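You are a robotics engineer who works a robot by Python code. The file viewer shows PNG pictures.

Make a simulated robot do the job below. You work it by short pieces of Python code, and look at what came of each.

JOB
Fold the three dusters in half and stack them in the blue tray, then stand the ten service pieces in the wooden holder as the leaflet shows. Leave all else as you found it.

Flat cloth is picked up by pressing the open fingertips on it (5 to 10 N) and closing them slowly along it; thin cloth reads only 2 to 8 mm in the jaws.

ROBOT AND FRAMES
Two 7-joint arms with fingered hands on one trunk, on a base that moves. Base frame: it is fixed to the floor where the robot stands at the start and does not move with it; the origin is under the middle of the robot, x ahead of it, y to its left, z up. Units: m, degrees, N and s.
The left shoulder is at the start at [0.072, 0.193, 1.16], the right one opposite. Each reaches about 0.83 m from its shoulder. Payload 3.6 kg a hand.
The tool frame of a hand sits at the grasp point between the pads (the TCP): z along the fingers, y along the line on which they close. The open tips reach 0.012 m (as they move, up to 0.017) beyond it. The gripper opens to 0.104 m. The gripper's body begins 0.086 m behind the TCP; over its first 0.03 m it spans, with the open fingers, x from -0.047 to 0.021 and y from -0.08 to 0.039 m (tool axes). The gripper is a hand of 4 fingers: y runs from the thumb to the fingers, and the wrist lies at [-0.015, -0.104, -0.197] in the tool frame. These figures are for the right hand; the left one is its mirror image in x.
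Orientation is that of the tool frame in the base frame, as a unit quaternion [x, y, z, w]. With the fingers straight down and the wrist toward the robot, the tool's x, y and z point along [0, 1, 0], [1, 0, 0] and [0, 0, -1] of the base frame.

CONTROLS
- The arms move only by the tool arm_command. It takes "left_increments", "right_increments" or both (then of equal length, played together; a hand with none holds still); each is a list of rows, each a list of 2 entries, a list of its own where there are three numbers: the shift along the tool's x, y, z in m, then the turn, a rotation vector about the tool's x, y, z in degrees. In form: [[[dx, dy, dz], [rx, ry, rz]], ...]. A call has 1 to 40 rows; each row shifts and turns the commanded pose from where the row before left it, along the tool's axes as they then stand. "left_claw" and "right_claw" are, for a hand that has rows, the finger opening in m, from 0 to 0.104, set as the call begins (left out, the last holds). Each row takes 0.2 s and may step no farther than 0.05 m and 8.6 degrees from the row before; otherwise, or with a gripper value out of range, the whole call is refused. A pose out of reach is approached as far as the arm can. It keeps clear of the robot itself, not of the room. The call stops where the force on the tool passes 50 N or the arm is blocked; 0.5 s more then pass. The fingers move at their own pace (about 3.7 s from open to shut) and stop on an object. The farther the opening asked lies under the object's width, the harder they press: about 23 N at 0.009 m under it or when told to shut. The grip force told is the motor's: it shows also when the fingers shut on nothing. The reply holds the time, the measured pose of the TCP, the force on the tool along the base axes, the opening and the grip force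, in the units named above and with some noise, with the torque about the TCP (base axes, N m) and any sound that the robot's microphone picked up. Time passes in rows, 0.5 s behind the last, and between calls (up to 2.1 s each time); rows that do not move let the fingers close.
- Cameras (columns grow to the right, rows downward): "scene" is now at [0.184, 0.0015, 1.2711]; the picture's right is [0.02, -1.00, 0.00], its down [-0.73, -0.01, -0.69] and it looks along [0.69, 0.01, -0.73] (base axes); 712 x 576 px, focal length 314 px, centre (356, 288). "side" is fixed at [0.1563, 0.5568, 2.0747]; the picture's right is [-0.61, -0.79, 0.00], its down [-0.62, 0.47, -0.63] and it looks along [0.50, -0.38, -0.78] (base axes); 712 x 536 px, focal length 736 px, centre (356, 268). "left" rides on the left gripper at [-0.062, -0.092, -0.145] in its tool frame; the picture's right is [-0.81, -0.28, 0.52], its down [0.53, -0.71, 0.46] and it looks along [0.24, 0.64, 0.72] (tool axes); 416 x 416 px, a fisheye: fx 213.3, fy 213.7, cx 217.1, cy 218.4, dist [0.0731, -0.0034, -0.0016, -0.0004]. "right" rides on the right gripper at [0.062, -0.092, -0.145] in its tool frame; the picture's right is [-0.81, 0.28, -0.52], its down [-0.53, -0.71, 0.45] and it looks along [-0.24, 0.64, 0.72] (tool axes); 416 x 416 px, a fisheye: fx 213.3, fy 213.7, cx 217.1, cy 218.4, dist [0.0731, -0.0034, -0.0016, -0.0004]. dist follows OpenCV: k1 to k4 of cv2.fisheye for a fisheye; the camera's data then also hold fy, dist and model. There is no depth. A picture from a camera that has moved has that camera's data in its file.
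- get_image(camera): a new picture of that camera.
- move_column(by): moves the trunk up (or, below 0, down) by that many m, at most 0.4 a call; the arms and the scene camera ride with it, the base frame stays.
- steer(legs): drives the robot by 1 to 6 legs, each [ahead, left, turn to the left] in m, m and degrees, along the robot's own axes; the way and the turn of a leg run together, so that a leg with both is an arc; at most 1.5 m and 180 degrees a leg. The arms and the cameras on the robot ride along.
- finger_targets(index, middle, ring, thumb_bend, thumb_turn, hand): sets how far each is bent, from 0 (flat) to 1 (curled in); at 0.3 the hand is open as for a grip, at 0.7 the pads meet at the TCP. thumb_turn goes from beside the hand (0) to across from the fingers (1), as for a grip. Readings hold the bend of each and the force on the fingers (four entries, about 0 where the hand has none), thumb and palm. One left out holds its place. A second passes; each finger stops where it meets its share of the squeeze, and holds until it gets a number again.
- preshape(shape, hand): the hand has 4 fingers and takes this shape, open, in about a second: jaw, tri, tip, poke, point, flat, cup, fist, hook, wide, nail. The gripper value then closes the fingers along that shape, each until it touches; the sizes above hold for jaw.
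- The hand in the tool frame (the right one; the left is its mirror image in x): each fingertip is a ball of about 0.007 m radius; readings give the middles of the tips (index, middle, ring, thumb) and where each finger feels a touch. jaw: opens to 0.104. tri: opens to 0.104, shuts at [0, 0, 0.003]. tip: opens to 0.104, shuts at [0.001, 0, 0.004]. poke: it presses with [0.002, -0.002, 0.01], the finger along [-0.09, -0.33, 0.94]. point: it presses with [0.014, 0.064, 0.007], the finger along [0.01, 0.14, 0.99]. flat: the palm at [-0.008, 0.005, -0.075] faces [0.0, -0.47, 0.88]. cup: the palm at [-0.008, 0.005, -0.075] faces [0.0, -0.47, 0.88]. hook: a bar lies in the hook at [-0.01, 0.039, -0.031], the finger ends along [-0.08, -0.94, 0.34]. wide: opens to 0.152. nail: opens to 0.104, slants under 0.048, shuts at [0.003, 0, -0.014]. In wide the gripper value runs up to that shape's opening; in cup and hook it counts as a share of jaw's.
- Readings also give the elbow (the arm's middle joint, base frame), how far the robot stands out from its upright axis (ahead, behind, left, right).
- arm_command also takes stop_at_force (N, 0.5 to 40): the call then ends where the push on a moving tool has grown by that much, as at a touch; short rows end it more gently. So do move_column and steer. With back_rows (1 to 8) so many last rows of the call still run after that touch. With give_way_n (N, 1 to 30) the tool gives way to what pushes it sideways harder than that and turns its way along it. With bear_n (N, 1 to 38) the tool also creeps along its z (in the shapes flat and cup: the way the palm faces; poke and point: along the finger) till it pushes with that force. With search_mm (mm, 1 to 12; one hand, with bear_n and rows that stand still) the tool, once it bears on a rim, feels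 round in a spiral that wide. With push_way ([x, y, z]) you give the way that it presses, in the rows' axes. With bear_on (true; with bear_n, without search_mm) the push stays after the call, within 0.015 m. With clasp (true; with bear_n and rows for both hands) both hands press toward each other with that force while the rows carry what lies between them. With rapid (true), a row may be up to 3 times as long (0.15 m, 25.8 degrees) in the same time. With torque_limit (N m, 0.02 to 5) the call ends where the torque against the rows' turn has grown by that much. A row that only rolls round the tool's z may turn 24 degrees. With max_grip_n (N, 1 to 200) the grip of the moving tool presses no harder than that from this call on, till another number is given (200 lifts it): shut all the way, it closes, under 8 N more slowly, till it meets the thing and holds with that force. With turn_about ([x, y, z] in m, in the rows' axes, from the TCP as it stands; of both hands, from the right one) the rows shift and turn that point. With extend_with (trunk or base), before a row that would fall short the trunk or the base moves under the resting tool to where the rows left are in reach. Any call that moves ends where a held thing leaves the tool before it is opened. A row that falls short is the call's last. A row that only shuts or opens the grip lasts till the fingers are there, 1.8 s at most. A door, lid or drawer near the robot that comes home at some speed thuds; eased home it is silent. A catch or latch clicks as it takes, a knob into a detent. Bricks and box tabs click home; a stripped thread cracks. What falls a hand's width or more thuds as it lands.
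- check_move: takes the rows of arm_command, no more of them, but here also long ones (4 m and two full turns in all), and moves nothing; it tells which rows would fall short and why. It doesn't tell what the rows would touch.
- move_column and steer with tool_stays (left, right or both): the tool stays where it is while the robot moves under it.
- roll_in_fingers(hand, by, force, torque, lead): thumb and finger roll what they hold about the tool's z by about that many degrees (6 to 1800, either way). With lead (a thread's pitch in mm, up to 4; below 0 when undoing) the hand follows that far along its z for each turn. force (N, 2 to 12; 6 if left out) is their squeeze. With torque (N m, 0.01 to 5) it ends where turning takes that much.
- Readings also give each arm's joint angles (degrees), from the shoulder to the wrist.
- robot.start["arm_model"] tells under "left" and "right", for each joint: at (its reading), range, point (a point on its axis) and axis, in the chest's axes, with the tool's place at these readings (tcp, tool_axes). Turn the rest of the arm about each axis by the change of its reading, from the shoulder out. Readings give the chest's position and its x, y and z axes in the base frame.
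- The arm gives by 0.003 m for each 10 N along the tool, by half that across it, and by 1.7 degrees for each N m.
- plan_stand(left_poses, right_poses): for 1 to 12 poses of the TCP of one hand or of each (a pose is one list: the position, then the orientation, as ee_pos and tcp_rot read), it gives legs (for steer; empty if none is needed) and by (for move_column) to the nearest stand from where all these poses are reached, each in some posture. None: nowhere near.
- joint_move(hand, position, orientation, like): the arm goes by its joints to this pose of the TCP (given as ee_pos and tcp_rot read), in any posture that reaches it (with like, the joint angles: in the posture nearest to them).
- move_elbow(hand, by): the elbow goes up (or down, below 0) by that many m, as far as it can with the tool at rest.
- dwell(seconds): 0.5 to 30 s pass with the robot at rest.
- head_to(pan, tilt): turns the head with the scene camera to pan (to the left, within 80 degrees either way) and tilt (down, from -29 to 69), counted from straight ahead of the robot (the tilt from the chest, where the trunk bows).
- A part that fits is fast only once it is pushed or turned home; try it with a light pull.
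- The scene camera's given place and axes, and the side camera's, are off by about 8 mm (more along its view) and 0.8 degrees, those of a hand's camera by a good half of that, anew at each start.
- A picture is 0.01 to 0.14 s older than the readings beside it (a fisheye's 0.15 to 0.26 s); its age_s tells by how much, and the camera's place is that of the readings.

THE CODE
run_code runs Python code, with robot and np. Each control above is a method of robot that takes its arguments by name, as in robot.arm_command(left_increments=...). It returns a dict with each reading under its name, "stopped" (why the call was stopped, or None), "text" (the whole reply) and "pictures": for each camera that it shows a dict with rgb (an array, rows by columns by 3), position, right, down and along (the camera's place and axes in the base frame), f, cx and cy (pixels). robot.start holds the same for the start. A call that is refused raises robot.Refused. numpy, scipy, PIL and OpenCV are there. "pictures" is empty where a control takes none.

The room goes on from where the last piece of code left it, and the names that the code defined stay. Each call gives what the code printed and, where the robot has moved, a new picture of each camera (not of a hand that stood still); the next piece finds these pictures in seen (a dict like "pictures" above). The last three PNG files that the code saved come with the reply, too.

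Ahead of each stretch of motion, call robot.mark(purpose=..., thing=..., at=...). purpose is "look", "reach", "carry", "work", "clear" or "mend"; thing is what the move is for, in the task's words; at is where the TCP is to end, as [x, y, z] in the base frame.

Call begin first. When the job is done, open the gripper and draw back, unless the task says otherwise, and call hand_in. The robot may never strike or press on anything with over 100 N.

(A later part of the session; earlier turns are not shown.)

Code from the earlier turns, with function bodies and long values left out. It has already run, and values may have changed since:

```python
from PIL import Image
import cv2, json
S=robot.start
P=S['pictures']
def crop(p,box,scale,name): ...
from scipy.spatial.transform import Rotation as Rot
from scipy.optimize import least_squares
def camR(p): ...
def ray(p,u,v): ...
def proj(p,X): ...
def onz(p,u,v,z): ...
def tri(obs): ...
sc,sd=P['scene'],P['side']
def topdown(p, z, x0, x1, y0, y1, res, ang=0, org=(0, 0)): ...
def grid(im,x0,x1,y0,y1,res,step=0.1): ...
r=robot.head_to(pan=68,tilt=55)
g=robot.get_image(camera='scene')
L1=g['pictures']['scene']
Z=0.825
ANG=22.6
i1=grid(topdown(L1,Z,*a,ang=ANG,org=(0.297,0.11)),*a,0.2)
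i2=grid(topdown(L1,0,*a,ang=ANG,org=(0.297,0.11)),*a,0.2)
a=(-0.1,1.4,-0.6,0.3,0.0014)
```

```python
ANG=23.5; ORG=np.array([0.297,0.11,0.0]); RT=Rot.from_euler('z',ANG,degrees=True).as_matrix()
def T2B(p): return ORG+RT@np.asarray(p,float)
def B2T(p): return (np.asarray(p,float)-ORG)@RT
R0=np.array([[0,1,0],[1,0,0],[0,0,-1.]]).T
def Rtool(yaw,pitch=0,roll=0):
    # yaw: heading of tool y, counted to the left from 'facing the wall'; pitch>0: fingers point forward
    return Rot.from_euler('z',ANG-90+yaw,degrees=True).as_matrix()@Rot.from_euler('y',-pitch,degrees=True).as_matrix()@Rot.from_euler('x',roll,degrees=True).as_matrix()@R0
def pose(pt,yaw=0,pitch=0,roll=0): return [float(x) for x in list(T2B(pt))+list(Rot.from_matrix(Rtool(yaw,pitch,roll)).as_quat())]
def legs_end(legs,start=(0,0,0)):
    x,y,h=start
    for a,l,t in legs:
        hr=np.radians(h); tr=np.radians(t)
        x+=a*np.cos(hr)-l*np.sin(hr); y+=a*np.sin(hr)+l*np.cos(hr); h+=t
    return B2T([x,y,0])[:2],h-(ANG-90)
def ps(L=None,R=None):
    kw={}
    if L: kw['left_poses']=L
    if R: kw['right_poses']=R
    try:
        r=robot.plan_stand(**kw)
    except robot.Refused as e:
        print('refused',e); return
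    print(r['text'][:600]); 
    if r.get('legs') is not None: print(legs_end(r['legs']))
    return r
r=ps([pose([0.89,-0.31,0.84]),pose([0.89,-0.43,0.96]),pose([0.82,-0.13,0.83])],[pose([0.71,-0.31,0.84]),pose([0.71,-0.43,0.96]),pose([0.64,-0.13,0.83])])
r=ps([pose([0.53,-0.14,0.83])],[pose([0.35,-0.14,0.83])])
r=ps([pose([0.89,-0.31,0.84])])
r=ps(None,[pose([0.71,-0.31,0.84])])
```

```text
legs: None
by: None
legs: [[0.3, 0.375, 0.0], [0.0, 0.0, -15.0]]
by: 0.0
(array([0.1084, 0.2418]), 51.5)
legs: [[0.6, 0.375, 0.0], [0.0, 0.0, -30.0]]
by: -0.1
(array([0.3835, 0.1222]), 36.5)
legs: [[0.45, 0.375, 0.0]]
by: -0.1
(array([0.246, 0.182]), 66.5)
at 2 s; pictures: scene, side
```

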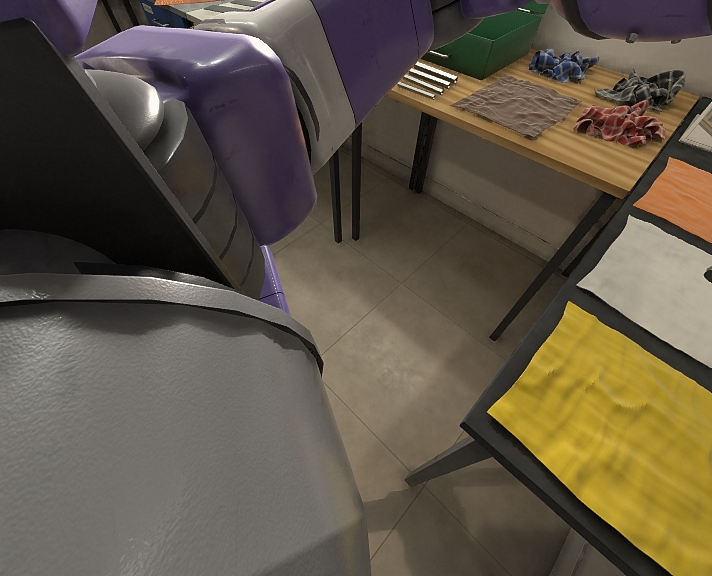

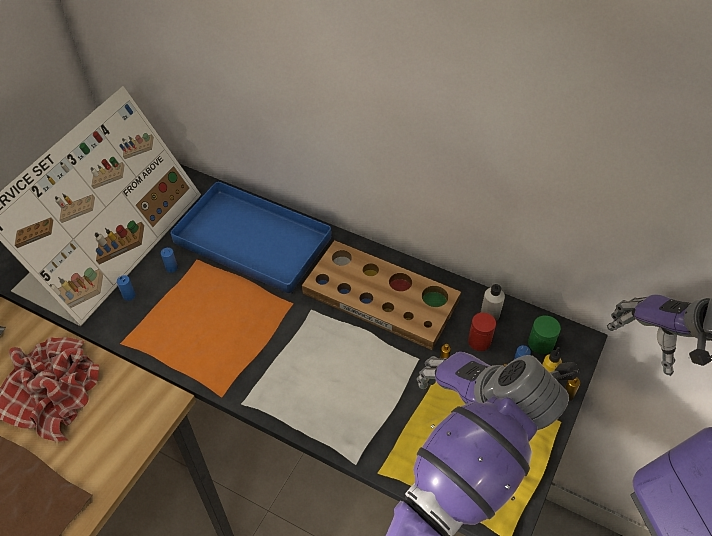

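```python
AM=S['arm_model']
class Arm:
    def __init__(s,h):
        m=AM[h]; s.at=np.array(m['at']); s.rng=np.array(m['range']); s.pt=np.array(m['point']); s.ax=np.array(m['axis']); s.ax/=np.linalg.norm(s.ax,axis=1)[:,None]
        s.tcp=np.array(m['tcp']); A=np.array(m['tool_axes']).T; U,_,Vt=np.linalg.svd(A); s.R=U@Vt
        s.K=[np.array([[0,-a[2],a[1]],[a[2],0,-a[0]],[-a[1],a[0],0]]) for a in s.ax]; s.K2=[k@k for k in s.K]
    def fk(s,q,full=False):
        R=np.eye(3); t=np.zeros(3); pts=[]; axs=[]
        d=np.radians(np.asarray(q)-s.at)
        for i in range(7):
            pts.append(R@s.pt[i]+t); axs.append(R@s.ax[i])
            Ri=np.eye(3)+np.sin(d[i])*s.K[i]+(1-np.cos(d[i]))*s.K2[i]
            t=R@(s.pt[i]-Ri@s.pt[i])+t; R=R@Ri
        if full: return R@s.tcp+t,R@s.R,np.array(pts),np.array(axs)
        return R@s.tcp+t,R@s.R
    def ik(s,p,Rm,q0,it=60,center=0.0,marg=1.0):
        q=np.array(q0,float); mid=s.rng.mean(1); half=(s.rng[:,1]-s.rng[:,0])/2
        for k in range(it):
            x,R,pts,axs=s.fk(q,True)
            e=np.r_[p-x,0.25*Rot.from_matrix(Rm@R.T).as_rotvec()]
            J=np.vstack([np.cross(axs,x-pts).T,0.25*axs.T])
            w=np.ones(7)
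            for _ in range(3):
                Jw=J*w; Jp=Jw.T@np.linalg.inv(Jw@Jw.T+1e-4*np.eye(6)); dq=Jp@e
                if center and k<it-10:
                    g=-center*((q-mid)/half)**7; dq=dq+(np.diag(w)-Jp@Jw)@(g*w)
                qn=q+np.degrees(dq); hit=((qn<s.rng[:,0]+marg)&(q<=s.rng[:,0]+marg+1e-6))|((qn>s.rng[:,1]-marg)&(q>=s.rng[:,1]-marg-1e-6))
                if not (hit&(w>0)).any(): break
                w[hit]=0
            m=np.abs(dq).max()
            if m>0.25: dq*=0.25/m
            q=np.clip(q+np.degrees(dq),s.rng[:,0]+marg,s.rng[:,1]-marg)
            if not center and np.linalg.norm(e)<1e-4: break
        x,R=s.fk(q)
        return q,np.linalg.norm(p-x),np.degrees(np.linalg.norm(Rot.from_matrix(Rm@R.T).as_rotvec()))
ARM={h:Arm(h) for h in('left','right')}
def chest_at(u,v,hd,dz=0,fwd=0.0543,pitch=28.73):
    Rz=Rot.from_euler('z',ANG-90+hd,degrees=True).as_matrix()
    return T2B([u,v,0])+Rz@np.array([fwd,0,1.1701+dz]),Rz@Rot.from_euler('y',pitch,degrees=True).as_matrix()
def reach(h,ch,pt,Rm,q0=None,center=0.3):
    A=ARM[h]; c,Rc=ch; best=None
    for q in ([q0] if q0 is not None else [[80,45,-40,90,60,-70,60],[60,30,0,90,0,-60,0],[110,30,-70,70,70,-70,70]]):
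        r=A.ik(Rc.T@(T2B(pt)-c),Rc.T@Rm,q,center=center)
        if best is None or r[1]+r[2]*0.004<best[1]+best[2]*0.004-1e-4: best=r
    q=best[0]; x,R,pts,_=A.fk(q,True)
    return q,best[1],best[2],B2T(c+Rc@pts[3])
print(ARM['left'].fk(AM['left']['at']))
for st in [(0.38,0.14,30),(0.38,0.14,15),(0.36,0.18,30),(0.33,0.2,40)]:
  for dz in(0,):
    print('stand',st,dz); ch=chest_at(*st,dz)
    for h,pt in [('left',[0.89,-0.31,0.84]),('left',[0.89,-0.43,0.96]),('left',[0.82,-0.13,0.83]),('left',[0.53,-0.14,0.83]),('right',[0.71,-0.31,0.84]),('right',[0.71,-0.43,0.96]),('right',[0.64,-0.13,0.83]),('right',[0.35,-0.14,0.83])]:
        q,e,ea,el=reach(h,ch,pt,Rtool(0))
        print('  ',h,pt,np.round(q),round(e,4),round(ea,1),el.round(2))
```

```text
(array([0.421 , 0.106 , 0.1292]), array([[-0.0013,  0.8762,  0.482 ],
       [ 1.    ,  0.0036, -0.0038],
       [-0.0051,  0.482 , -0.8762]]))
stand (0.38, 0.14, 30) 0
   left [0.89, -0.31, 0.84] [ 84.  40. -53.  75.  66. -57.  -7.] 0.0 0.0 [0.85 0.08 1.03]
   left [0.89, -0.43, 0.96] [110.  14. -53.  30.  68. -64. -22.] 0.0 0.0 [ 0.78 -0.06  1.13]
   left [0.82, -0.13, 0.83] [ 56.  73. -46. 121.  58. -48.  17.] 0.0 0.0 [0.87 0.26 1.07]
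   left [0.53, -0.14, 0.83] [ 75.  33. -86. 142.  16. -92.  67.] 0.0 0.0 [0.81 0.07 0.97]
   right [0.71, -0.31, 0.84] [107.   2. -97.  79.  45. -94. 111.] 0.0 0.0 [ 0.42 -0.27  1.09]
   right [0.71, -0.43, 0.96] [118.   5. -90.  63.  52. -89.  89.] 0.0 0.0 [ 0.41 -0.29  1.16]
   right [0.64, -0.13, 0.83] [ 115.   -9. -113.  108.   61. -103.  151.] 0.0 0.0 [ 0.46 -0.24  1.13]
   right [0.35, -0.14, 0.83] [-13.  -4. -35. 143. -63. -83.  46.] 0.0601 9.9 [0.19 0.16 0.91]
stand (0.38, 0.14, 15) 0
   left [0.89, -0.31, 0.84] [ 68.  64. -43.  88.  70. -51.  -0.] 0.0 0.0 [0.88 0.08 1.06]
   left [0.89, -0.43, 0.96] [ 99.  44. -50.  60.  69. -68.  -8.] 0.0 0.0 [ 0.84 -0.05  1.1 ]
   left [0.82, -0.13, 0.83] [ 44. 102. -54. 127.  40. -21.  49.] 0.0 0.0 [0.89 0.2  1.21]
   left [0.53, -0.14, 0.83] [ 79.  43. -91. 143.  16. -92.  80.] 0.0324 3.2 [ 0.82 -0.01  1.  ]
   right [0.71, -0.31, 0.84] [100. -19. -92.  61.  36. -90.  97.] 0.0 0.0 [ 0.41 -0.21  1.07]
   right [0.71, -0.43, 0.96] [118. -22. -90.  36.  54. -79.  76.] 0.003 0.6 [ 0.42 -0.21  1.16]
   right [0.64, -0.13, 0.83] [ 107.  -20. -108.   99.   51. -105.  136.] 0.0 0.0 [ 0.41 -0.21  1.09]
   right [0.35, -0.14, 0.83] [ 107.   13. -127.  143.   39. -114.  153.] 0.0408 6.2 [ 0.24 -0.28  1.08]
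stand (0.36, 0.18, 30) 0
   left [0.89, -0.31, 0.84] [ 89.  32. -52.  57.  68. -57. -16.] 0.0 0.0 [0.81 0.07 1.04]
   left [0.89, -0.43, 0.96] [110.   4. -19.  17.  36. -64. -32.] 0.0323 2.1 [ 0.73 -0.05  1.14]
   left [0.82, -0.13, 0.83] [ 63.  65. -48. 111.  61. -52.  11.] 0.0 0.0 [0.85 0.26 1.05]
   left [0.53, -0.14, 0.83] [ 78.  33. -82. 135.  21. -86.  63.] 0.0 0.0 [0.8  0.1  0.98]
   right [0.71, -0.31, 0.84] [102.  -1. -89.  67.  38. -91. 100.] 0.0 0.0 [ 0.41 -0.22  1.07]
   right [0.71, -0.43, 0.96] [114.  -4. -79.  42.  43. -84.  75.] 0.0 0.0 [ 0.43 -0.22  1.14]
   right [0.64, -0.13, 0.83] [ 114.   -5. -111.  103.   58. -100.  142.] 0.0 0.0 [ 0.43 -0.22  1.13]
   right [0.35, -0.14, 0.83] [ 105.   30. -125.  143.   37. -114.  152.] 0.049 7.3 [ 0.25 -0.28  1.08]
stand (0.33, 0.2, 40) 0
   left [0.89, -0.31, 0.84] [ 99.   2. -26.  18.  48. -56. -42.] 0.0181 1.0 [0.72 0.04 1.08]
   left [0.89, -0.43, 0.96] [113.  -5. -58.   9.  74. -52. -33.] 0.0894 5.3 [ 0.68 -0.    1.15]
   left [0.82, -0.13, 0.83] [ 77.  46. -55.  95.  64. -57.  -2.] 0.0 0.0 [0.8  0.26 1.02]
   left [0.53, -0.14, 0.83] [ 81.  25. -80. 124.  28. -79.  52.] 0.0 0.0 [0.76 0.16 0.98]
   right [0.71, -0.31, 0.84] [101.   8. -85.  67.  37. -91.  99.] 0.0 0.0 [ 0.41 -0.22  1.07]
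   right [0.71, -0.43, 0.96] [113.   6. -74.  42.  39. -85.  74.] 0.0 0.0 [ 0.43 -0.22  1.14]
   right [0.64, -0.13, 0.83] [ 115.    4. -111.  103.   59.  -99.  143.] 0.0 0.0 [ 0.43 -0.22  1.13]
   right [0.35, -0.14, 0.83] [ 103.   39. -122.  143.   37. -114.  152.] 0.0488 7.3 [ 0.25 -0.28  1.08]
at 2 s; pictures: none, as the robot has not moved
```

```python
for st in [(0.15,0.33,0),(0.15,0.36,0),(0.36,0.33,8),(0.34,0.33,12)]:
    print('stand',st); ch=chest_at(*st)
    uu=(0.245,0.055) if st[0]<0.2 else (0.535,0.345)
    for h,u in zip(('left','right'),uu):
      for z in (0.835,1.04):
        q,e,ea,el=reach(h,ch,[u,-0.145,z],Rtool(0))
        print('  ',h,u,z,np.round(q),round(e,4),round(ea,1),el.round(2))
def leg_to(cur,tgt):
    # cur,tgt: (u,v,heading from facing the wall); constant twist
    h0=np.radians(cur[2]-90); d=np.array(tgt[:2])-np.array(cur[:2]); t=np.radians(tgt[2]-cur[2])
    dl=np.array([[np.cos(h0),np.sin(h0)],[-np.sin(h0),np.cos(h0)]])@d
    V=np.eye(2) if abs(t)<1e-6 else np.array([[np.sin(t),-(1-np.cos(t))],[1-np.cos(t),np.sin(t)]])/t
    w=np.linalg.solve(V,dl)
    return [round(float(w[0]),3),round(float(w[1]),3),round(float(np.degrees(t)),1)],dl
def stand(r):
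    c=np.array(r['chest position']); A=np.array(r['chest axes']); hd=np.degrees(np.arctan2(-A[1][0],A[1][1]))
    x,y,h=r['robot x, y, heading']
    return (*B2T([x,y,0])[:2].round(4),round(hd-(ANG-90),2))
cur=stand(S); print(cur)
print(leg_to(cur,(-0.14,0.33,40)),leg_to((-0.14,0.33,40),(0.15,0.35,0)))
```

```text
stand (0.15, 0.33, 0)
   left 0.245 0.835 [ 84.  43. -76. 124.  27. -85.  77.] 0.0 0.0 [0.53 0.05 1.02]
   left 0.245 1.04 [132.  45. -89. 127.  67. -88.  83.] 0.0 0.0 [0.54 0.02 1.22]
   right 0.055 0.835 [ 84.  43. -76. 124.  27. -85.  77.] 0.0 0.0 [-0.23  0.05  1.02]
   right 0.055 1.04 [132.  45. -89. 127.  67. -88.  83.] 0.0 0.0 [-0.24  0.02  1.22]
stand (0.15, 0.36, 0)
   left 0.245 0.835 [ 84.  41. -74. 117.  28. -83.  73.] 0.0 0.0 [0.53 0.07 1.02]
   left 0.245 1.04 [130.  43. -87. 121.  66. -87.  78.] 0.0 0.0 [0.53 0.05 1.21]
   right 0.055 0.835 [ 84.  41. -74. 117.  28. -83.  73.] 0.0 0.0 [-0.23  0.07  1.02]
   right 0.055 1.04 [130.  43. -87. 121.  66. -87.  78.] 0.0 0.0 [-0.23  0.05  1.21]
stand (0.36, 0.33, 8)
   left 0.535 0.835 [ 79.  45. -68. 120.  30. -78.  62.] 0.0 0.0 [0.79 0.12 1.02]
   left 0.535 1.04 [125.  48. -82. 124.  66. -84.  68.] 0.0 0.0 [0.8  0.09 1.19]
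   right 0.345 0.835 [ 91.  39. -86. 123.  28. -91.  91.] 0.0 0.0 [ 0.04 -0.02  1.04]
   right 0.345 1.04 [137.  39. -94. 127.  69. -91.  95.] 0.0 0.0 [ 0.04 -0.04  1.24]
stand (0.34, 0.33, 12)
   left 0.535 0.835 [ 80.  43. -68. 117.  32. -76.  57.] 0.0 0.0 [0.77 0.14 1.01]
   left 0.535 1.04 [123.  46. -80. 121.  66. -83.  63.] 0.0 0.0 [0.79 0.11 1.18]
   right 0.345 0.835 [ 93.  40. -88. 124.  29. -93.  95.] 0.0 0.0 [ 0.04 -0.04  1.05]
   right 0.345 1.04 [138.  40. -95. 128.  70. -93.  98.] 0.0 0.0 [ 0.04 -0.06  1.24]
(np.float64(-0.317), np.float64(0.0236), np.float64(66.5))
([-0.042, 0.355, -26.5], array([0.0401, 0.3516])) ([0.082, 0.285, -40.0], array([0.1711, 0.235 ]))
at 2 s; pictures: none, as the robot has not moved
```

```python
def brief(r):
    for h in('left','right'):
        print(h,'T',B2T(r[h+'_ee_pos']).round(4),'F',r[h+'_wrist_force'],'w',r[h+'_grip_width'],'gf',r[h+'_gripper_force'],'q',np.round(r[h+'_joint angles']).astype(int),'elb',B2T(r[h+'_elbow']).round(2))
    print('stand',stand(r),'chest',r['chest position'],'t',r['time_s'],'stopped',r['stopped'])
    for l in r['text'].split('\n'):
        k=l.split(':')[0]
        if k not in S and not k.startswith('at '): print('>>',l)
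robot.mark(purpose="reach",thing="yellow duster",at=list(T2B([0.245,-0.145,1.0])))
r=robot.head_to(pan=0,tilt=55)
r=robot.steer(legs=[[-0.042,0.355,-26.5],[0.082,0.285,-40.0]])
brief(r); print(r['text'])
```

```text
left T [ 0.2554 -0.1414  1.0809] F [-0.1, 0.0, -0.2] w 0.1036 gf 0.1 q [124  44 -72 123  69 -98  74] elb [0.54 0.03 1.19]
right T [-0.1062 -0.067   0.9864] F [0.0, -0.1, 0.1] w 0.1036 gf 0.1 q [  50   44    4  143   49 -115   35] elb [-0.26  0.16  0.96]
stand (np.float64(0.1483), np.float64(0.3458), np.float64(0.38)) chest [0.3161, 0.4337, 1.1701] t 10.2 stopped None
time_s: 10.2
left_ee_pos: [0.5876, 0.0822, 1.0809]
left_tcp_rot: [0.978, 0.209, -0.002, 0.001]
left_wrist_force: [-0.1, 0.0, -0.2]
left_moment: [-0.02, -0.01, 0.0]
left_grip_width: 0.1036
left_gripper_force: 0.1
left_shape: jaw
left_bend: [0.3, 0.3, 0.3, 0.3, 0.97]
left_finger forces: [0.0, 0.0, 0.1, 0.0, 0.1, 0.0]
left_fingertips: [[-0.0065, 0.0578, 0.0026], [0.0112, 0.0593, 0.0035], [0.0277, 0.0594, 0.0001], [0.0005, -0.0588, 0.0018]]
left_joint angles: [124.3, 44.1, -72.4, 123.0, 68.6, -97.5, 74.3]
left_elbow: [0.777, 0.355, 1.193]
right_ee_pos: [0.2263, 0.0062, 0.9864]
right_tcp_rot: [0.978, 0.208, 0.003, -0.001]
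right_wrist_force: [0.0, -0.1, 0.1]
right_moment: [0.02, 0.01, 0.01]
right_grip_width: 0.1036
right_gripper_force: 0.1
right_shape: jaw
right_bend: [0.3, 0.3, 0.3, 0.3, 0.97]
right_finger forces: [0.0, 0.0, 0.1, 0.0, 0.1, 0.0]
right_fingertips: [[0.0062, 0.059, 0.0035], [-0.011, 0.0594, 0.0041], [-0.0278, 0.0595, -0.0001], [0.0005, -0.0587, 0.0024]]
right_joint angles: [49.9, 43.5, 3.6, 143.0, 48.6, -114.6, 35.4]
right_elbow: [-0.007, 0.153, 0.961]
trunk travel left (down, up): [-0.394, 0.142]
robot x, y, heading: [0.2951, 0.4863, -65.9]
stands out: [0.56, 0.26, 0.46, 0.48]
chest position: [0.3161, 0.4337, 1.1701]
chest axes: [[0.355, -0.8018, -0.4808], [0.9144, 0.4049, -0.0002], [0.1948, -0.4395, 0.8768]]
head pan, tilt: [0.1, 55.0]
at 10 s; pictures: scene, right, left, side
```

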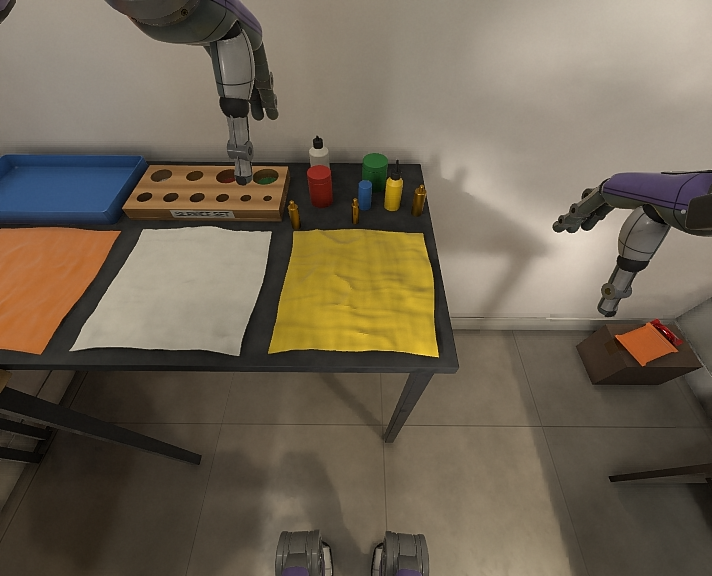

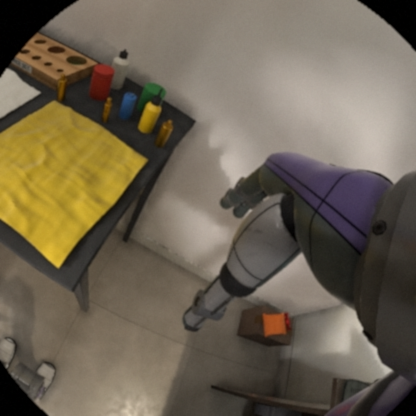

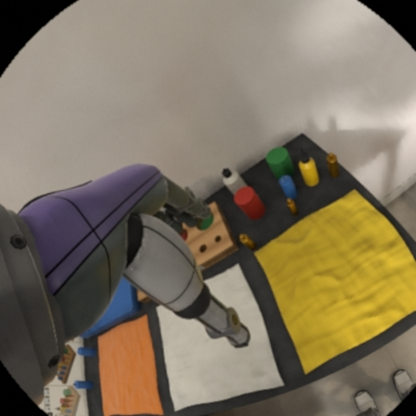

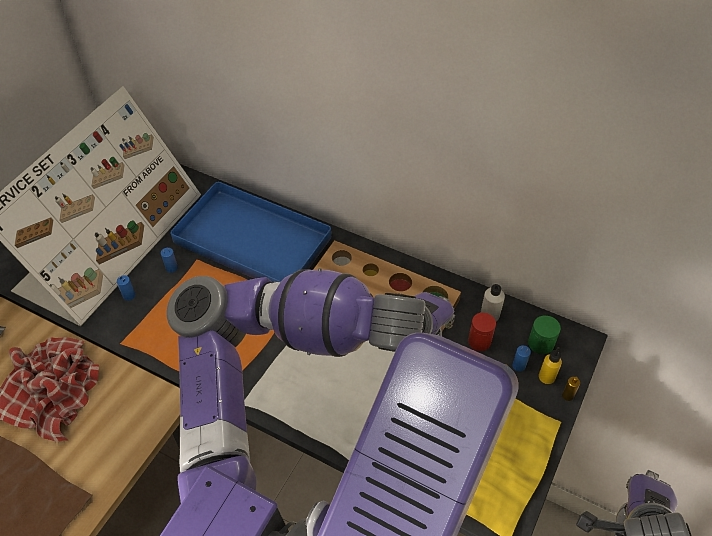

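```python
def avg(cam,n=4):
    ps_=[robot.get_image(camera=cam)['pictures'][cam] for _ in range(n)]
    p=dict(ps_[-1]); p['rgb']=np.clip(np.mean([q['rgb'].astype(float) for q in ps_],0)+0.5,0,255).astype(np.uint8); p['cam']=cam
    return p
V={}
for k in P: V['s0_'+k]=dict(P[k],cam=k)
V['l1_scene']=dict(L1,cam='scene')
for k in('scene','left','right','side'): V['s1_'+k]=avg(k)
def tdT(p,z,u0,u1,v0,v1,res):
    # picture: as seen facing the wall: left=+u, up=-v
    us=np.arange(u1,u0,-res); vs=np.arange(v0,v1,res)
    Vv,U=np.meshgrid(vs,us,indexing='ij')
    W=ORG+np.stack([U,Vv,np.full_like(U,z)],-1)@RT.T
    uv=proj(p,W).astype(np.float32)
    return cv2.remap(p['rgb'],uv[...,0],uv[...,1],cv2.INTER_CUBIC)
def gridT(im,u0,u1,v0,v1,res,step=0.1,col=(255,255,255)):
    im=im.copy(); ov=im.copy()
    for u in np.arange(np.ceil(u0/step)*step,u1,step):
        r=int(round((u1-u)/res)); cv2.line(ov,(r,0),(r,im.shape[0]),col,1); cv2.putText(im,'%.2f'%u,(r+2,12),0,0.4,(0,255,255),1);cv2.putText(ov,'%.2f'%u,(r+2,12),0,0.4,(0,255,255),1)
    for v in np.arange(np.ceil(v0/step)*step,v1,step):
        r=int(round((v-v0)/res)); cv2.line(ov,(0,r),(im.shape[1],r),col,1); cv2.putText(im,'%.2f'%v,(2,r-2),0,0.4,(0,255,255),1);cv2.putText(ov,'%.2f'%v,(2,r-2),0,0.4,(0,255,255),1)
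    return cv2.addWeighted(im,0.6,ov,0.4,0)
a=(-0.05,1.0,-0.55,0.05,0.002)
ims=[gridT(tdT(V[k],0.825,*a),*a) for k in ['s0_scene','s1_scene','s0_left','s1_left','s0_right','s1_right','s0_side','l1_scene']]
Image.fromarray(np.vstack([np.hstack(ims[i:i+2]) for i in range(0,8,2)])).save('a.png')
crop(V['s1_scene'],(110,120,470,380),3.4,'b.png')
```

```text
at 10 s; pictures: a.png, b.png
```

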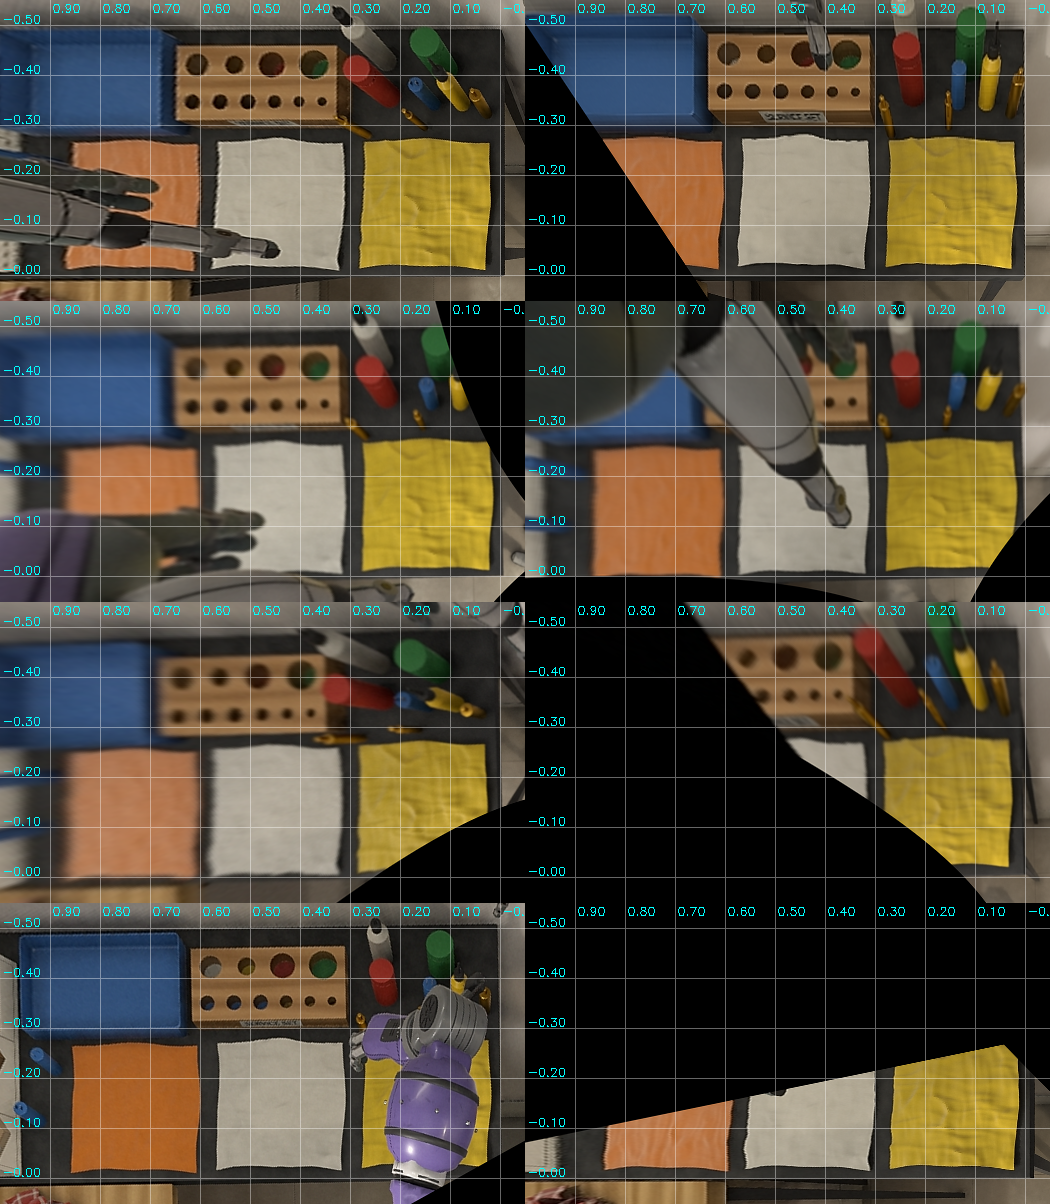

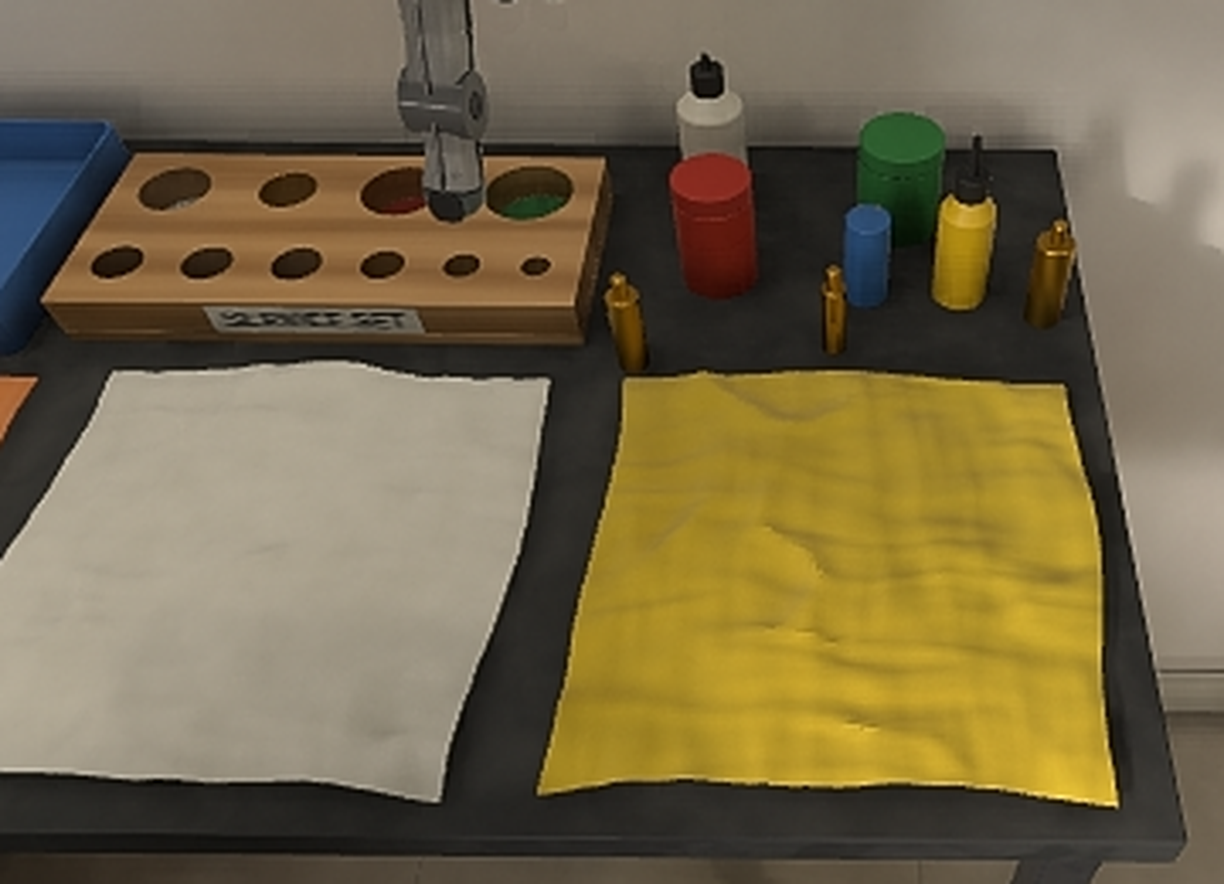

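```python
from scipy import ndimage as ndi
CAL={c:np.zeros(6) for c in('scene','side','left','right')}
def cal(p,x=None):
    x=CAL[p['cam']] if x is None else x
    R=camR(p); q=dict(p); q['position']=p['position']+R@x[:3]; Rn=R@Rot.from_rotvec(x[3:6]).as_matrix()
    q['right'],q['down'],q['along']=Rn.T; return q
def patch(p,c,half,res=0.0005):
    n=int(round(half/res)); g=np.arange(-n,n+1)*res
    Vv,U=np.meshgrid(c[1]+g,c[0]-g,indexing='ij')
    W=ORG+np.stack([U,Vv,np.full_like(U,c[2])],-1)@RT.T
    uv=proj(p,W).astype(np.float32)
    return cv2.remap(p['rgb'],uv[...,0],uv[...,1],cv2.INTER_CUBIC),n
def match(pref,p,c,half=0.016,srch=0.018,res=0.0005):
    t,n=patch(pref,c,half,res); s,m=patch(p,c,half+srch,res)
    f=lambda im: cv2.GaussianBlur(im[...,0].astype(np.float32),(0,0),3)
    cc=cv2.matchTemplate(f(s),f(t),cv2.TM_CCOEFF_NORMED); i,j=np.unravel_index(cc.argmax(),cc.shape)
    k=m-n; return np.array([c[0]-(j-k)*res,c[1]+(i-k)*res,c[2]]),cc.max()
def circle(p,c,r0,res=0.0004,wins=(0.006,0.003,0.002),ch=None,sign=1,mask=None):
    c=np.array(c,float); r=r0
    img=p['rgb'][...,0].astype(np.float32) if ch is None else ch(p['rgb'].astype(np.float32)).astype(np.float32)
    for w in wins:
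        an=np.linspace(0,2*np.pi,72,endpoint=False); rs=r+np.arange(-w,w,res/2)
        U=c[0]+np.cos(an)[:,None]*rs; Vv=c[1]+np.sin(an)[:,None]*rs
        W=ORG+np.stack([U,Vv,np.full_like(U,c[2])],-1)@RT.T
        uv=proj(p,W).astype(np.float32); I=cv2.remap(img,uv[...,0],uv[...,1],cv2.INTER_CUBIC)
        G=sign*ndi.gaussian_filter1d(I,2.5,axis=1,order=1,mode='nearest'); k=G.argmax(1); wt=G.max(1); ok=(k>0)&(k<len(rs)-1)&(wt>0.3*np.median(wt))
        if mask is not None: ok&=mask(an)
        pu=U[np.arange(72),k][ok]; pv=Vv[np.arange(72),k][ok]
        if ok.sum()<10: return c,r,1.0
        s=least_squares(lambda x:np.hypot(pu-x[0],pv-x[1])-x[2],[c[0],c[1],r],loss='cauchy',f_scale=0.0005)
        c[:2]=s.x[:2]; r=s.x[2]
    return c,r,float(np.median(np.abs(s.fun)))
OBS=[] # (view,name,u,v,sigma)
Z=0.825
corners={'y_fl':(0.272,-0.268),'y_fr':(0.024,-0.265),'y_nl':(0.278,-0.018),'y_nr':(0.020,-0.012),'w_fl':(0.563,-0.27),'w_fr':(0.314,-0.268),'w_nl':(0.573,-0.02),'w_nr':(0.316,-0.012),
 'o_fl':(0.857,-0.265),'o_fr':(0.606,-0.265),'o_nl':(0.859,-0.013),'o_nr':(0.606,-0.013)}
vis={'y_fl':'s1_scene s0_scene s0_left s1_left s0_right s1_right','y_fr':'s1_scene s0_scene s1_left s0_right s1_right l1_scene s1_side','y_nl':'s1_scene s0_scene s0_left s1_left l1_scene s0_side','y_nr':'s1_scene s0_scene s0_left s1_left s1_right l1_scene s0_side',
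'w_fl':'s1_scene s0_scene s0_left s0_right s0_side','w_fr':'s1_scene s0_scene s0_left s1_left s0_right s1_right s0_side','w_nl':'s1_scene s0_scene s1_left s0_right l1_scene s0_side','w_nr':'s1_scene s0_scene s0_left s1_left s0_right l1_scene s0_side',
'o_fl':'s0_side s0_scene s0_left s1_left s0_right','o_fr':'s1_scene s0_scene s0_left s0_right s0_side','o_nl':'s0_side s0_scene s1_left s0_right l1_scene','o_nr':'s1_scene s0_scene s1_left s0_right l1_scene s0_side'}
X0={}
for n,c in corners.items():
    vs=vis[n].split(); c=np.array([*c,Z]); X0[n]=c
    out=[]
    for k in vs:
        m,sc_=match(V[vs[0]],V[k],c); out.append((k,(m-c)[:2].round(4).tolist(),round(float(sc_),2)))
        if sc_>0.85: OBS.append((k,n,*proj(V[k],T2B(m)),0.5))
    print(n,out)
ZH=0.853
a=(0.27,0.65,-0.5,-0.27,0.0007)
ims=[gridT(tdT(V[k],ZH,*a),*a,0.05) for k in ['s0_scene','s1_scene','s0_left','s1_left','s0_right','s1_right','s0_side','s1_side']]
Image.fromarray(np.vstack([np.hstack(ims[i:i+2]) for i in range(0,8,2)])).save('a.png')
```

```text
y_fl [('s1_scene', [0.0, 0.0], 1.0), ('s0_scene', [-0.0005, 0.0035], 0.97), ('s0_left', [0.002, 0.004], 0.98), ('s1_left', [0.005, 0.003], 0.99), ('s0_right', [0.0085, 0.0065], 0.94), ('s1_right', [0.01, -0.001], 0.97)]
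y_fr [('s1_scene', [0.0, 0.0], 1.0), ('s0_scene', [-0.0005, 0.002], 1.0), ('s1_left', [0.0025, -0.0025], 0.99), ('s0_right', [0.0085, 0.001], 1.0), ('s1_right', [0.0105, -0.0085], 0.99), ('l1_scene', [-0.0115, -0.0135], 1.0), ('s1_side', [0.0015, -0.009], 1.0)]
y_nl [('s1_scene', [0.0, 0.0], 1.0), ('s0_scene', [0.0025, 0.0025], 1.0), ('s0_left', [-0.0035, 0.006], 0.99), ('s1_left', [-0.0005, 0.0055], 1.0), ('l1_scene', [-0.008, -0.0025], 1.0), ('s0_side', [-0.0025, -0.004], 1.0)]
y_nr [('s1_scene', [0.0, 0.0], 1.0), ('s0_scene', [0.0025, 0.0005], 0.91), ('s0_left', [-0.005, -0.003], 0.86), ('s1_left', [0.0105, -0.0125], 0.32), ('s1_right', [0.006, -0.008], 0.99), ('l1_scene', [-0.005, -0.0035], 0.98), ('s0_side', [-0.007, 0.0045], 1.0)]
w_fl [('s1_scene', [0.0, 0.0], 1.0), ('s0_scene', [-0.0015, 0.006], 0.99), ('s0_left', [0.0045, 0.0125], 0.97), ('s0_right', [0.008, 0.016], 0.96), ('s0_side', [-0.001, 0.002], 1.0)]
w_fr [('s1_scene', [0.0, 0.0], 1.0), ('s0_scene', [0.0005, 0.0045], 1.0), ('s0_left', [0.0015, 0.0065], 0.99), ('s1_left', [0.0045, 0.0065], 0.99), ('s0_right', [0.0085, 0.013], 0.9), ('s1_right', [0.009, 0.001], 0.98), ('s0_side', [0.0015, -0.002], 0.98)]
w_nl [('s1_scene', [0.0, 0.0], 1.0), ('s0_scene', [0.002, 0.005], 0.99), ('s1_left', [-0.002, 0.0135], 0.95), ('s0_right', [0.004, 0.018], 0.94), ('l1_scene', [-0.0155, -0.0005], 1.0), ('s0_side', [-0.006, 0.0015], 1.0)]
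w_nr [('s1_scene', [0.0, 0.0], 1.0), ('s0_scene', [0.002, 0.003], 0.98), ('s0_left', [-0.004, 0.007], 0.95), ('s1_left', [-0.001, 0.0055], 0.96), ('s0_right', [0.004, 0.0075], 0.9), ('l1_scene', [-0.009, -0.002], 0.98), ('s0_side', [-0.0035, -0.003], 1.0)]
o_fl [('s0_side', [0.0, 0.0], 1.0), ('s0_scene', [-0.0015, -0.0005], 0.98), ('s0_left', [0.0125, 0.0115], 0.96), ('s1_left', [0.007, 0.0125], 0.97), ('s0_right', [0.011, 0.016], 0.94)]
o_fr [('s1_scene', [0.0, 0.0], 1.0), ('s0_scene', [-0.003, 0.0055], 0.99), ('s0_left', [0.001, 0.0135], 0.97), ('s0_right', [-0.001, 0.017], 0.96), ('s0_side', [-0.001, 0.0025], 1.0)]
o_nl [('s0_side', [0.0, 0.0], 1.0), ('s0_scene', [0.01, -0.001], 0.99), ('s1_left', [0.007, 0.0105], 0.91), ('s0_right', [0.0135, 0.018], 0.93), ('l1_scene', [-0.017, -0.006], 0.99)]
o_nr [('s1_scene', [0.0, 0.0], 1.0), ('s0_scene', [-0.001, 0.0035], 0.98), ('s1_left', [-0.004, 0.0145], 0.84), ('s0_right', [-0.007, 0.011], 0.91), ('l1_scene', [-0.018, -0.0015], 0.98), ('s0_side', [-0.006, 0.002], 1.0)]
at 10 s; pictures: a.png
```

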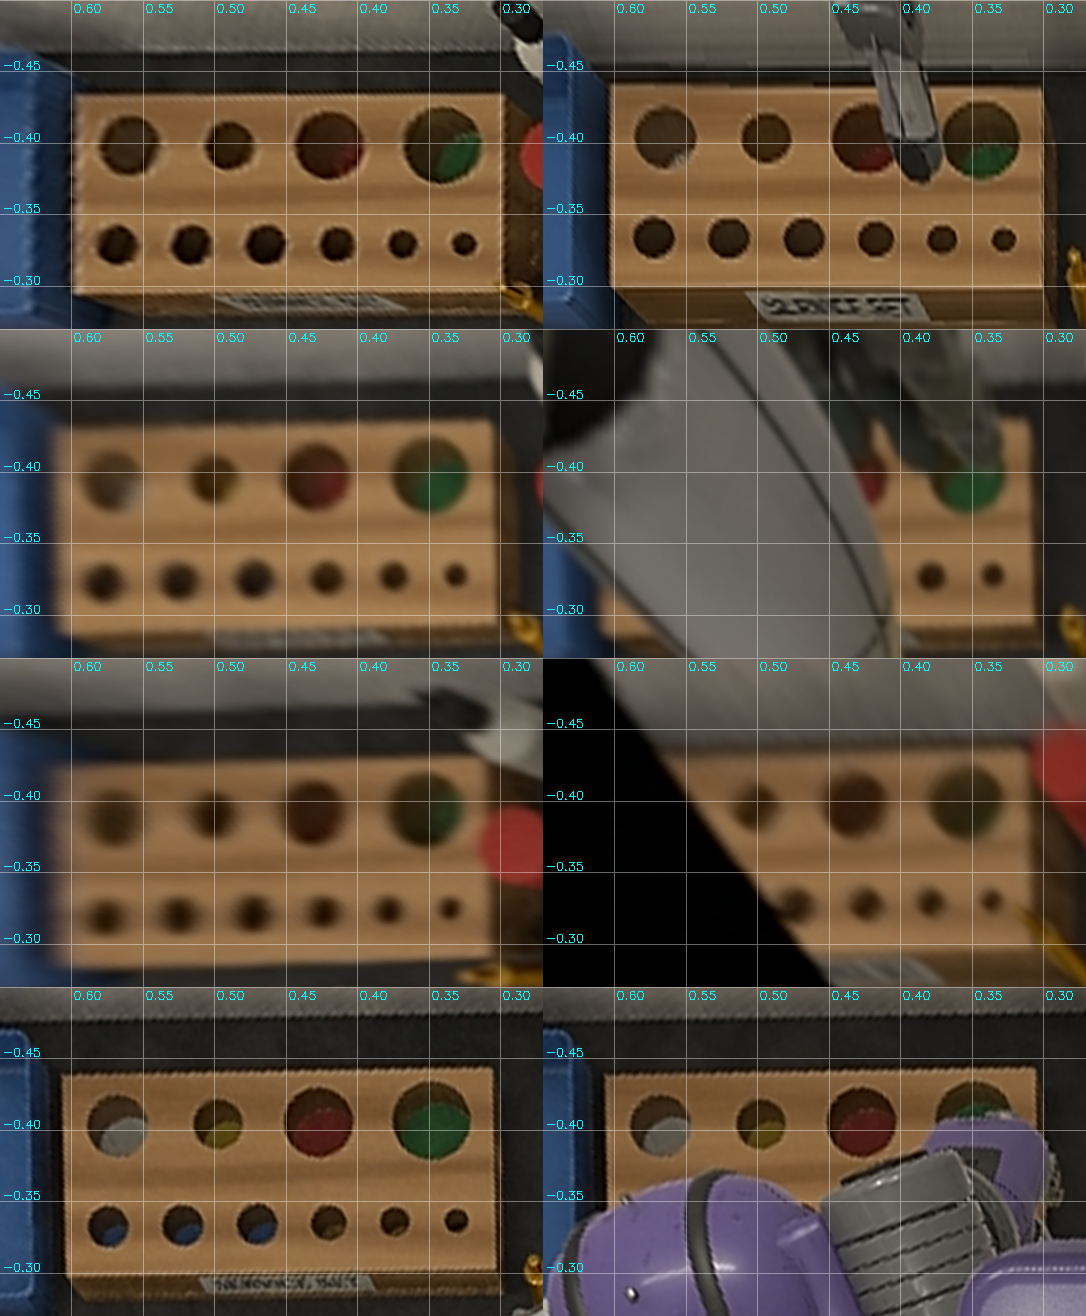

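```python
HOLE0={'hW':(0.565,-0.403,0.021),'hY':(0.495,-0.403,0.017),'hR':(0.425,-0.403,0.024),'hG':(0.345,-0.403,0.027),
 'hB1':(0.573,-0.333,0.0143),'hB2':(0.521,-0.333,0.0143),'hB3':(0.468,-0.333,0.0143),'hL':(0.419,-0.333,0.0125),'hM':(0.372,-0.333,0.0105),'hS':(0.329,-0.333,0.0085)}
hv={'s0_scene':((-0.004,0.004),list(HOLE0)),'s1_scene':((0,0),[h for h in HOLE0 if h!='hR']),'s0_left':((0.006,0.008),list(HOLE0)),'s1_left':((0.006,0.006),['hM','hS']),
 's0_right':((0.006,0.012),[h for h in HOLE0 if h not in('hW','hB1')]),'s1_right':((0.008,0.004),['hY','hR','hG','hL','hM','hS']),'s0_side':((0.002,0),list(HOLE0))}
for k,(d,hs) in hv.items():
    o=[]
    for h in hs:
        u,v,r0=HOLE0[h]; c,r,e=circle(V[k],[u+d[0],v+d[1],ZH],r0); o.append((h,round(r*2000,1),round(e*1000,2)))
        X0[h]=np.array([u,v,ZH])
        if e<0.001: OBS.append((k,h,*proj(V[k],T2B(c)),0.25))
    print(k,o)
def bundle(obs,excl=(),extra=None,verbose=True):
    obs=[o for o in obs if o[0] not in excl]
    names=sorted({o[1] for o in obs}); cams=['scene','side','left','right']; ix={n:i for i,n in enumerate(names)}
    byv={}
    for o in obs: byv.setdefault(o[0],[]).append(o)
    pri={'scene':[.005,.005,.008,.01,.01,.01],'side':[.005,.005,.008,.01,.01,.01],'left':[.003,.003,.004,.006,.006,.006],'right':[.003,.003,.004,.006,.006,.006]}
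    def res(x,ret=False):
        C={c:x[6*i:6*i+6] for i,c in enumerate(cams)}; X=x[24:].reshape(-1,3); out=[]; d={}
        for k,os_ in byv.items():
            p=cal(V[k],C[V[k]['cam']]); e=proj(p,ORG+X[[ix[o[1]] for o in os_]]@RT.T)-np.array([o[2:4] for o in os_]); d[k]=e
            out.append((e/np.array([o[4] for o in os_])[:,None]).ravel())
        for c in cams: out.append(C[c]/pri[c])
        for pre,s in(('h',0.0002),('y_',0.001),('w_',0.001),('o_',0.001)):
            z=X[[ix[n] for n in names if n.startswith(pre)],2]
            if len(z): out.append((z-z.mean())/s)
        if extra: out.append(extra(C,{n:X[ix[n]] for n in names}))
        if ret: return d
        return np.concatenate(out)
    x0=np.r_[np.concatenate([CAL[c] for c in cams]),np.concatenate([X0[n] for n in names])]
    s=least_squares(res,x0,loss='soft_l1',f_scale=1.5,x_scale=0.001)
    cov=np.linalg.inv(s.jac.T@s.jac); sd_=np.sqrt(np.diag(cov))
    for i,c in enumerate(cams):
        CAL[c]=s.x[6*i:6*i+6]
        if verbose: print(c,(CAL[c][:3]*1000).round(1),np.degrees(CAL[c][3:]).round(2),'+-',(sd_[6*i:6*i+3]*1000).round(1),np.degrees(sd_[6*i+3:6*i+6]).round(2))
    for n in names:
        X0[n]=s.x[24+3*ix[n]:27+3*ix[n]]
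        if verbose: print(n,X0[n],(sd_[24+3*ix[n]:27+3*ix[n]]*1000).round(1))
    if verbose: print({k:round(float(np.sqrt((e**2).mean())),2) for k,e in res(s.x,True).items()})
bundle(OBS)
```

```text
s0_scene [('hW', np.float64(41.6), 0.3), ('hY', np.float64(33.5), 0.23), ('hR', np.float64(47.6), 0.21), ('hG', np.float64(53.9), 0.22), ('hB1', np.float64(27.6), 0.28), ('hB2', np.float64(27.9), 0.21), ('hB3', np.float64(27.9), 0.26), ('hL', np.float64(24.0), 0.22), ('hM', np.float64(19.8), 0.19), ('hS', np.float64(16.3), 0.21)]
s1_scene [('hW', np.float64(42.8), 0.21), ('hY', np.float64(34.6), 0.21), ('hG', np.float64(54.1), 0.22), ('hB1', np.float64(28.6), 0.19), ('hB2', np.float64(28.6), 0.2), ('hB3', np.float64(28.5), 0.2), ('hL', np.float64(24.7), 0.21), ('hM', np.float64(20.4), 0.19), ('hS', np.float64(16.4), 0.15)]
s0_left [('hW', np.float64(41.9), 0.58), ('hY', np.float64(32.0), 0.52), ('hR', np.float64(47.1), 0.51), ('hG', np.float64(53.2), 0.47), ('hB1', np.float64(25.7), 0.44), ('hB2', np.float64(25.4), 0.58), ('hB3', np.float64(26.3), 0.54), ('hL', np.float64(22.3), 0.42), ('hM', np.float64(18.6), 0.41), ('hS', np.float64(15.2), 0.34)]
s1_left [('hM', np.float64(19.8), 0.38), ('hS', np.float64(14.0), 0.36)]
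s0_right [('hY', np.float64(30.5), 0.54), ('hR', np.float64(44.5), 0.56), ('hG', np.float64(51.1), 0.58), ('hB2', np.float64(26.2), 0.46), ('hB3', np.float64(25.1), 0.54), ('hL', np.float64(21.1), 0.63), ('hM', np.float64(18.4), 0.49), ('hS', np.float64(14.7), 0.25)]
s1_right [('hY', np.float64(31.1), 0.48), ('hR', np.float64(45.8), 0.52), ('hG', np.float64(50.7), 0.6), ('hL', np.float64(20.5), 0.51), ('hM', np.float64(17.0), 0.44), ('hS', np.float64(14.4), 0.31)]
s0_side [('hW', np.float64(42.9), 0.19), ('hY', np.float64(34.5), 0.19), ('hR', np.float64(48.6), 0.18), ('hG', np.float64(54.6), 0.17), ('hB1', np.float64(28.5), 0.2), ('hB2', np.float64(28.7), 0.14), ('hB3', np.float64(28.5), 0.18), ('hL', np.float64(24.6), 0.18), ('hM', np.float64(20.4), 0.19), ('hS', np.float64(16.4), 0.19)]
scene [4.  4.7 3.8] [ 0.41 -0.46 -1.27] +- [1.  1.7 1.9] [0.09 0.09 0.09]
side [ 1.4 -0.2  3.3] [-0.3  -0.27 -0.41] +- [3.9 4.  2.7] [0.16 0.15 0.13]
left [ 1.2 -2.5  5.1] [-0.3   0.19 -0.14] +- [1.5 1.5 1.9] [0.12 0.14 0.11]
right [5.  6.  0.2] [ 0.03 -0.11 -0.14] +- [1.6 1.4 1.9] [0.13 0.11 0.12]
hB1 [ 0.5751 -0.3221  0.8505] [1.  1.  2.6]
hB2 [ 0.5232 -0.3235  0.8505] [0.9 0.8 2.6]
hB3 [ 0.4711 -0.3252  0.8504] [0.8 0.8 2.6]
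hG [ 0.3502 -0.3984  0.8504] [0.9 0.6 2.6]
hL [ 0.4213 -0.3263  0.8504] [0.8 0.7 2.6]
hM [ 0.3754 -0.3275  0.8504] [0.7 0.6 2.6]
hR [ 0.4293 -0.3963  0.8504] [0.9 0.7 2.6]
hS [ 0.3324 -0.329   0.8503] [0.7 0.5 2.6]
hW [ 0.5692 -0.3925  0.8505] [1.1 1.  2.6]
hY [ 0.4992 -0.3942  0.8505] [1.  0.8 2.6]
o_fl [ 0.8541 -0.251   0.8251] [2.  1.7 3. ]
o_fr [ 0.6037 -0.2511  0.8243] [1.3 1.3 2.9]
o_nl [ 0.8548 -0.0009  0.8255] [2.  1.7 3. ]
o_nr [ 0.5972 -0.0017  0.824 ] [1.3 1.1 2.9]
w_fl [ 0.561  -0.2565  0.8255] [1.2 1.2 2.8]
w_fr [ 0.3153 -0.2609  0.8256] [0.8 0.7 2.7]
w_nl [ 0.5635 -0.0084  0.8259] [1.1 1.1 2.8]
w_nr [ 0.3116 -0.0079  0.8247] [0.7 0.6 2.7]
y_fl [ 0.2748 -0.2648  0.8239] [0.8 0.8 2.7]
y_fr [ 0.0266 -0.2701  0.8248] [0.6 0.9 2.7]
y_nl [ 0.2745 -0.0149  0.8243] [0.6 0.6 2.6]
y_nr [ 0.0185 -0.016   0.824 ] [0.5 0.6 2.6]
{'s1_scene': 0.26, 's0_scene': 0.4, 's0_left': 0.36, 's1_left': 0.35, 's0_right': 0.33, 's1_right': 0.29, 'l1_scene': 2.69, 's1_side': 0.71, 's0_side': 1.3}
at 10 s; pictures: none, as the robot has not moved
```

```python
bundle(OBS,excl=('l1_scene',))
for o in OBS:
    if o[0] in('l1_scene','s0_side','s1_side'): print(o[0],o[1],(proj(cal(V[o[0]]),T2B(X0[o[1]]))-o[2:4]).round(1))
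```

```text
scene [2.8 0.6 1.6] [ 0.06 -0.3  -1.38] +- [1.4 2.4 2.1] [0.09 0.13 0.15]
side [ 1.1 -3.1  2.5] [-0.4  -0.26 -0.36] +- [4.  4.2 5.6] [0.16 0.16 0.17]
left [ 0.4 -2.6  5.5] [-0.28  0.31 -0.1 ] +- [1.5 1.7 1.9] [0.13 0.15 0.15]
right [ 5.   5.6 -0.3] [-0.09 -0.09 -0.1 ] +- [1.9 2.3 1.9] [0.15 0.12 0.15]
hB1 [ 0.5754 -0.3227  0.8498] [2.3 1.7 3.7]
hB2 [ 0.5236 -0.3242  0.8498] [2.1 1.5 3.7]
hB3 [ 0.4715 -0.3259  0.8498] [1.8 1.4 3.7]
hG [ 0.3504 -0.3992  0.8498] [1.4 1.6 3.7]
hL [ 0.4216 -0.3271  0.8498] [1.6 1.3 3.7]
hM [ 0.3757 -0.3282  0.8498] [1.3 1.2 3.7]
hR [ 0.4296 -0.3971  0.8498] [1.7 1.7 3.7]
hS [ 0.3327 -0.3297  0.8497] [1.1 1.2 3.7]
hW [ 0.5694 -0.3931  0.8498] [2.4 1.9 3.7]
hY [ 0.4994 -0.3949  0.8499] [2.  1.8 3.7]
o_fl [ 0.8556 -0.2524  0.8231] [4.3 2.4 4.2]
o_fr [ 0.605  -0.2522  0.8227] [2.8 1.7 4.1]
o_nl [ 0.8568 -0.0023  0.8233] [4.3 2.4 4.2]
o_nr [ 0.5994 -0.0024  0.8224] [2.8 1.6 4.1]
w_fl [ 0.5616 -0.2572  0.8247] [2.4 1.6 4. ]
w_fr [ 0.3155 -0.2615  0.8252] [1.1 1.  3.9]
w_nl [ 0.5649 -0.0091  0.8251] [2.5 1.5 4. ]
w_nr [ 0.3121 -0.0085  0.8243] [1.1 1.  3.9]
y_fl [ 0.2747 -0.2652  0.8239] [1.  1.  3.8]
y_fr [ 0.0268 -0.2688  0.8244] [1.  1.  3.8]
y_nl [ 0.2748 -0.0153  0.8242] [0.9 0.9 3.9]
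y_nr [ 0.0181 -0.0164  0.8244] [1.1 1.1 3.8]
{'s1_scene': 0.16, 's0_scene': 0.19, 's0_left': 0.28, 's1_left': 0.27, 's0_right': 0.3, 's1_right': 0.27, 's1_side': 0.27, 's0_side': 1.32}
l1_scene y_fr [-12.9 -12.2]
s1_side y_fr [0.4 0.1]
l1_scene y_nl [-1.   1.8]
s0_side y_nl [-0.1  0.2]
l1_scene y_nr [-1.   2.6]
s0_side y_nr [-0.  -8.3]
s0_side w_fl [-0.1 -0. ]
s0_side w_fr [0.4 0.1]
l1_scene w_nl [-0.7  1.5]
s0_side w_nl [-0.   0.1]
l1_scene w_nr [-0.6  1.8]
s0_side w_nr [-0.1 -0.1]
s0_side o_fl [-0.1 -0.1]
s0_side o_fr [-0.1  0.1]
s0_side o_nl [-0.1 -0.3]
l1_scene o_nl [-0.6  2. ]
l1_scene o_nr [-1.   1.7]
s0_side o_nr [-0.2 -0. ]
s0_side hW [-0. -0.]
s0_side hY [-0.  0.]
s0_side hR [-0. -0.]
s0_side hG [0.1 0. ]
s0_side hB1 [-0.   0.1]
s0_side hB2 [-0.   0.1]
s0_side hB3 [ 0.1 -0. ]
s0_side hL [0.  0.1]
s0_side hM [-0.  0.]
s0_side hS [ 0. -0.]
at 10 s; pictures: none, as the robot has not moved
```

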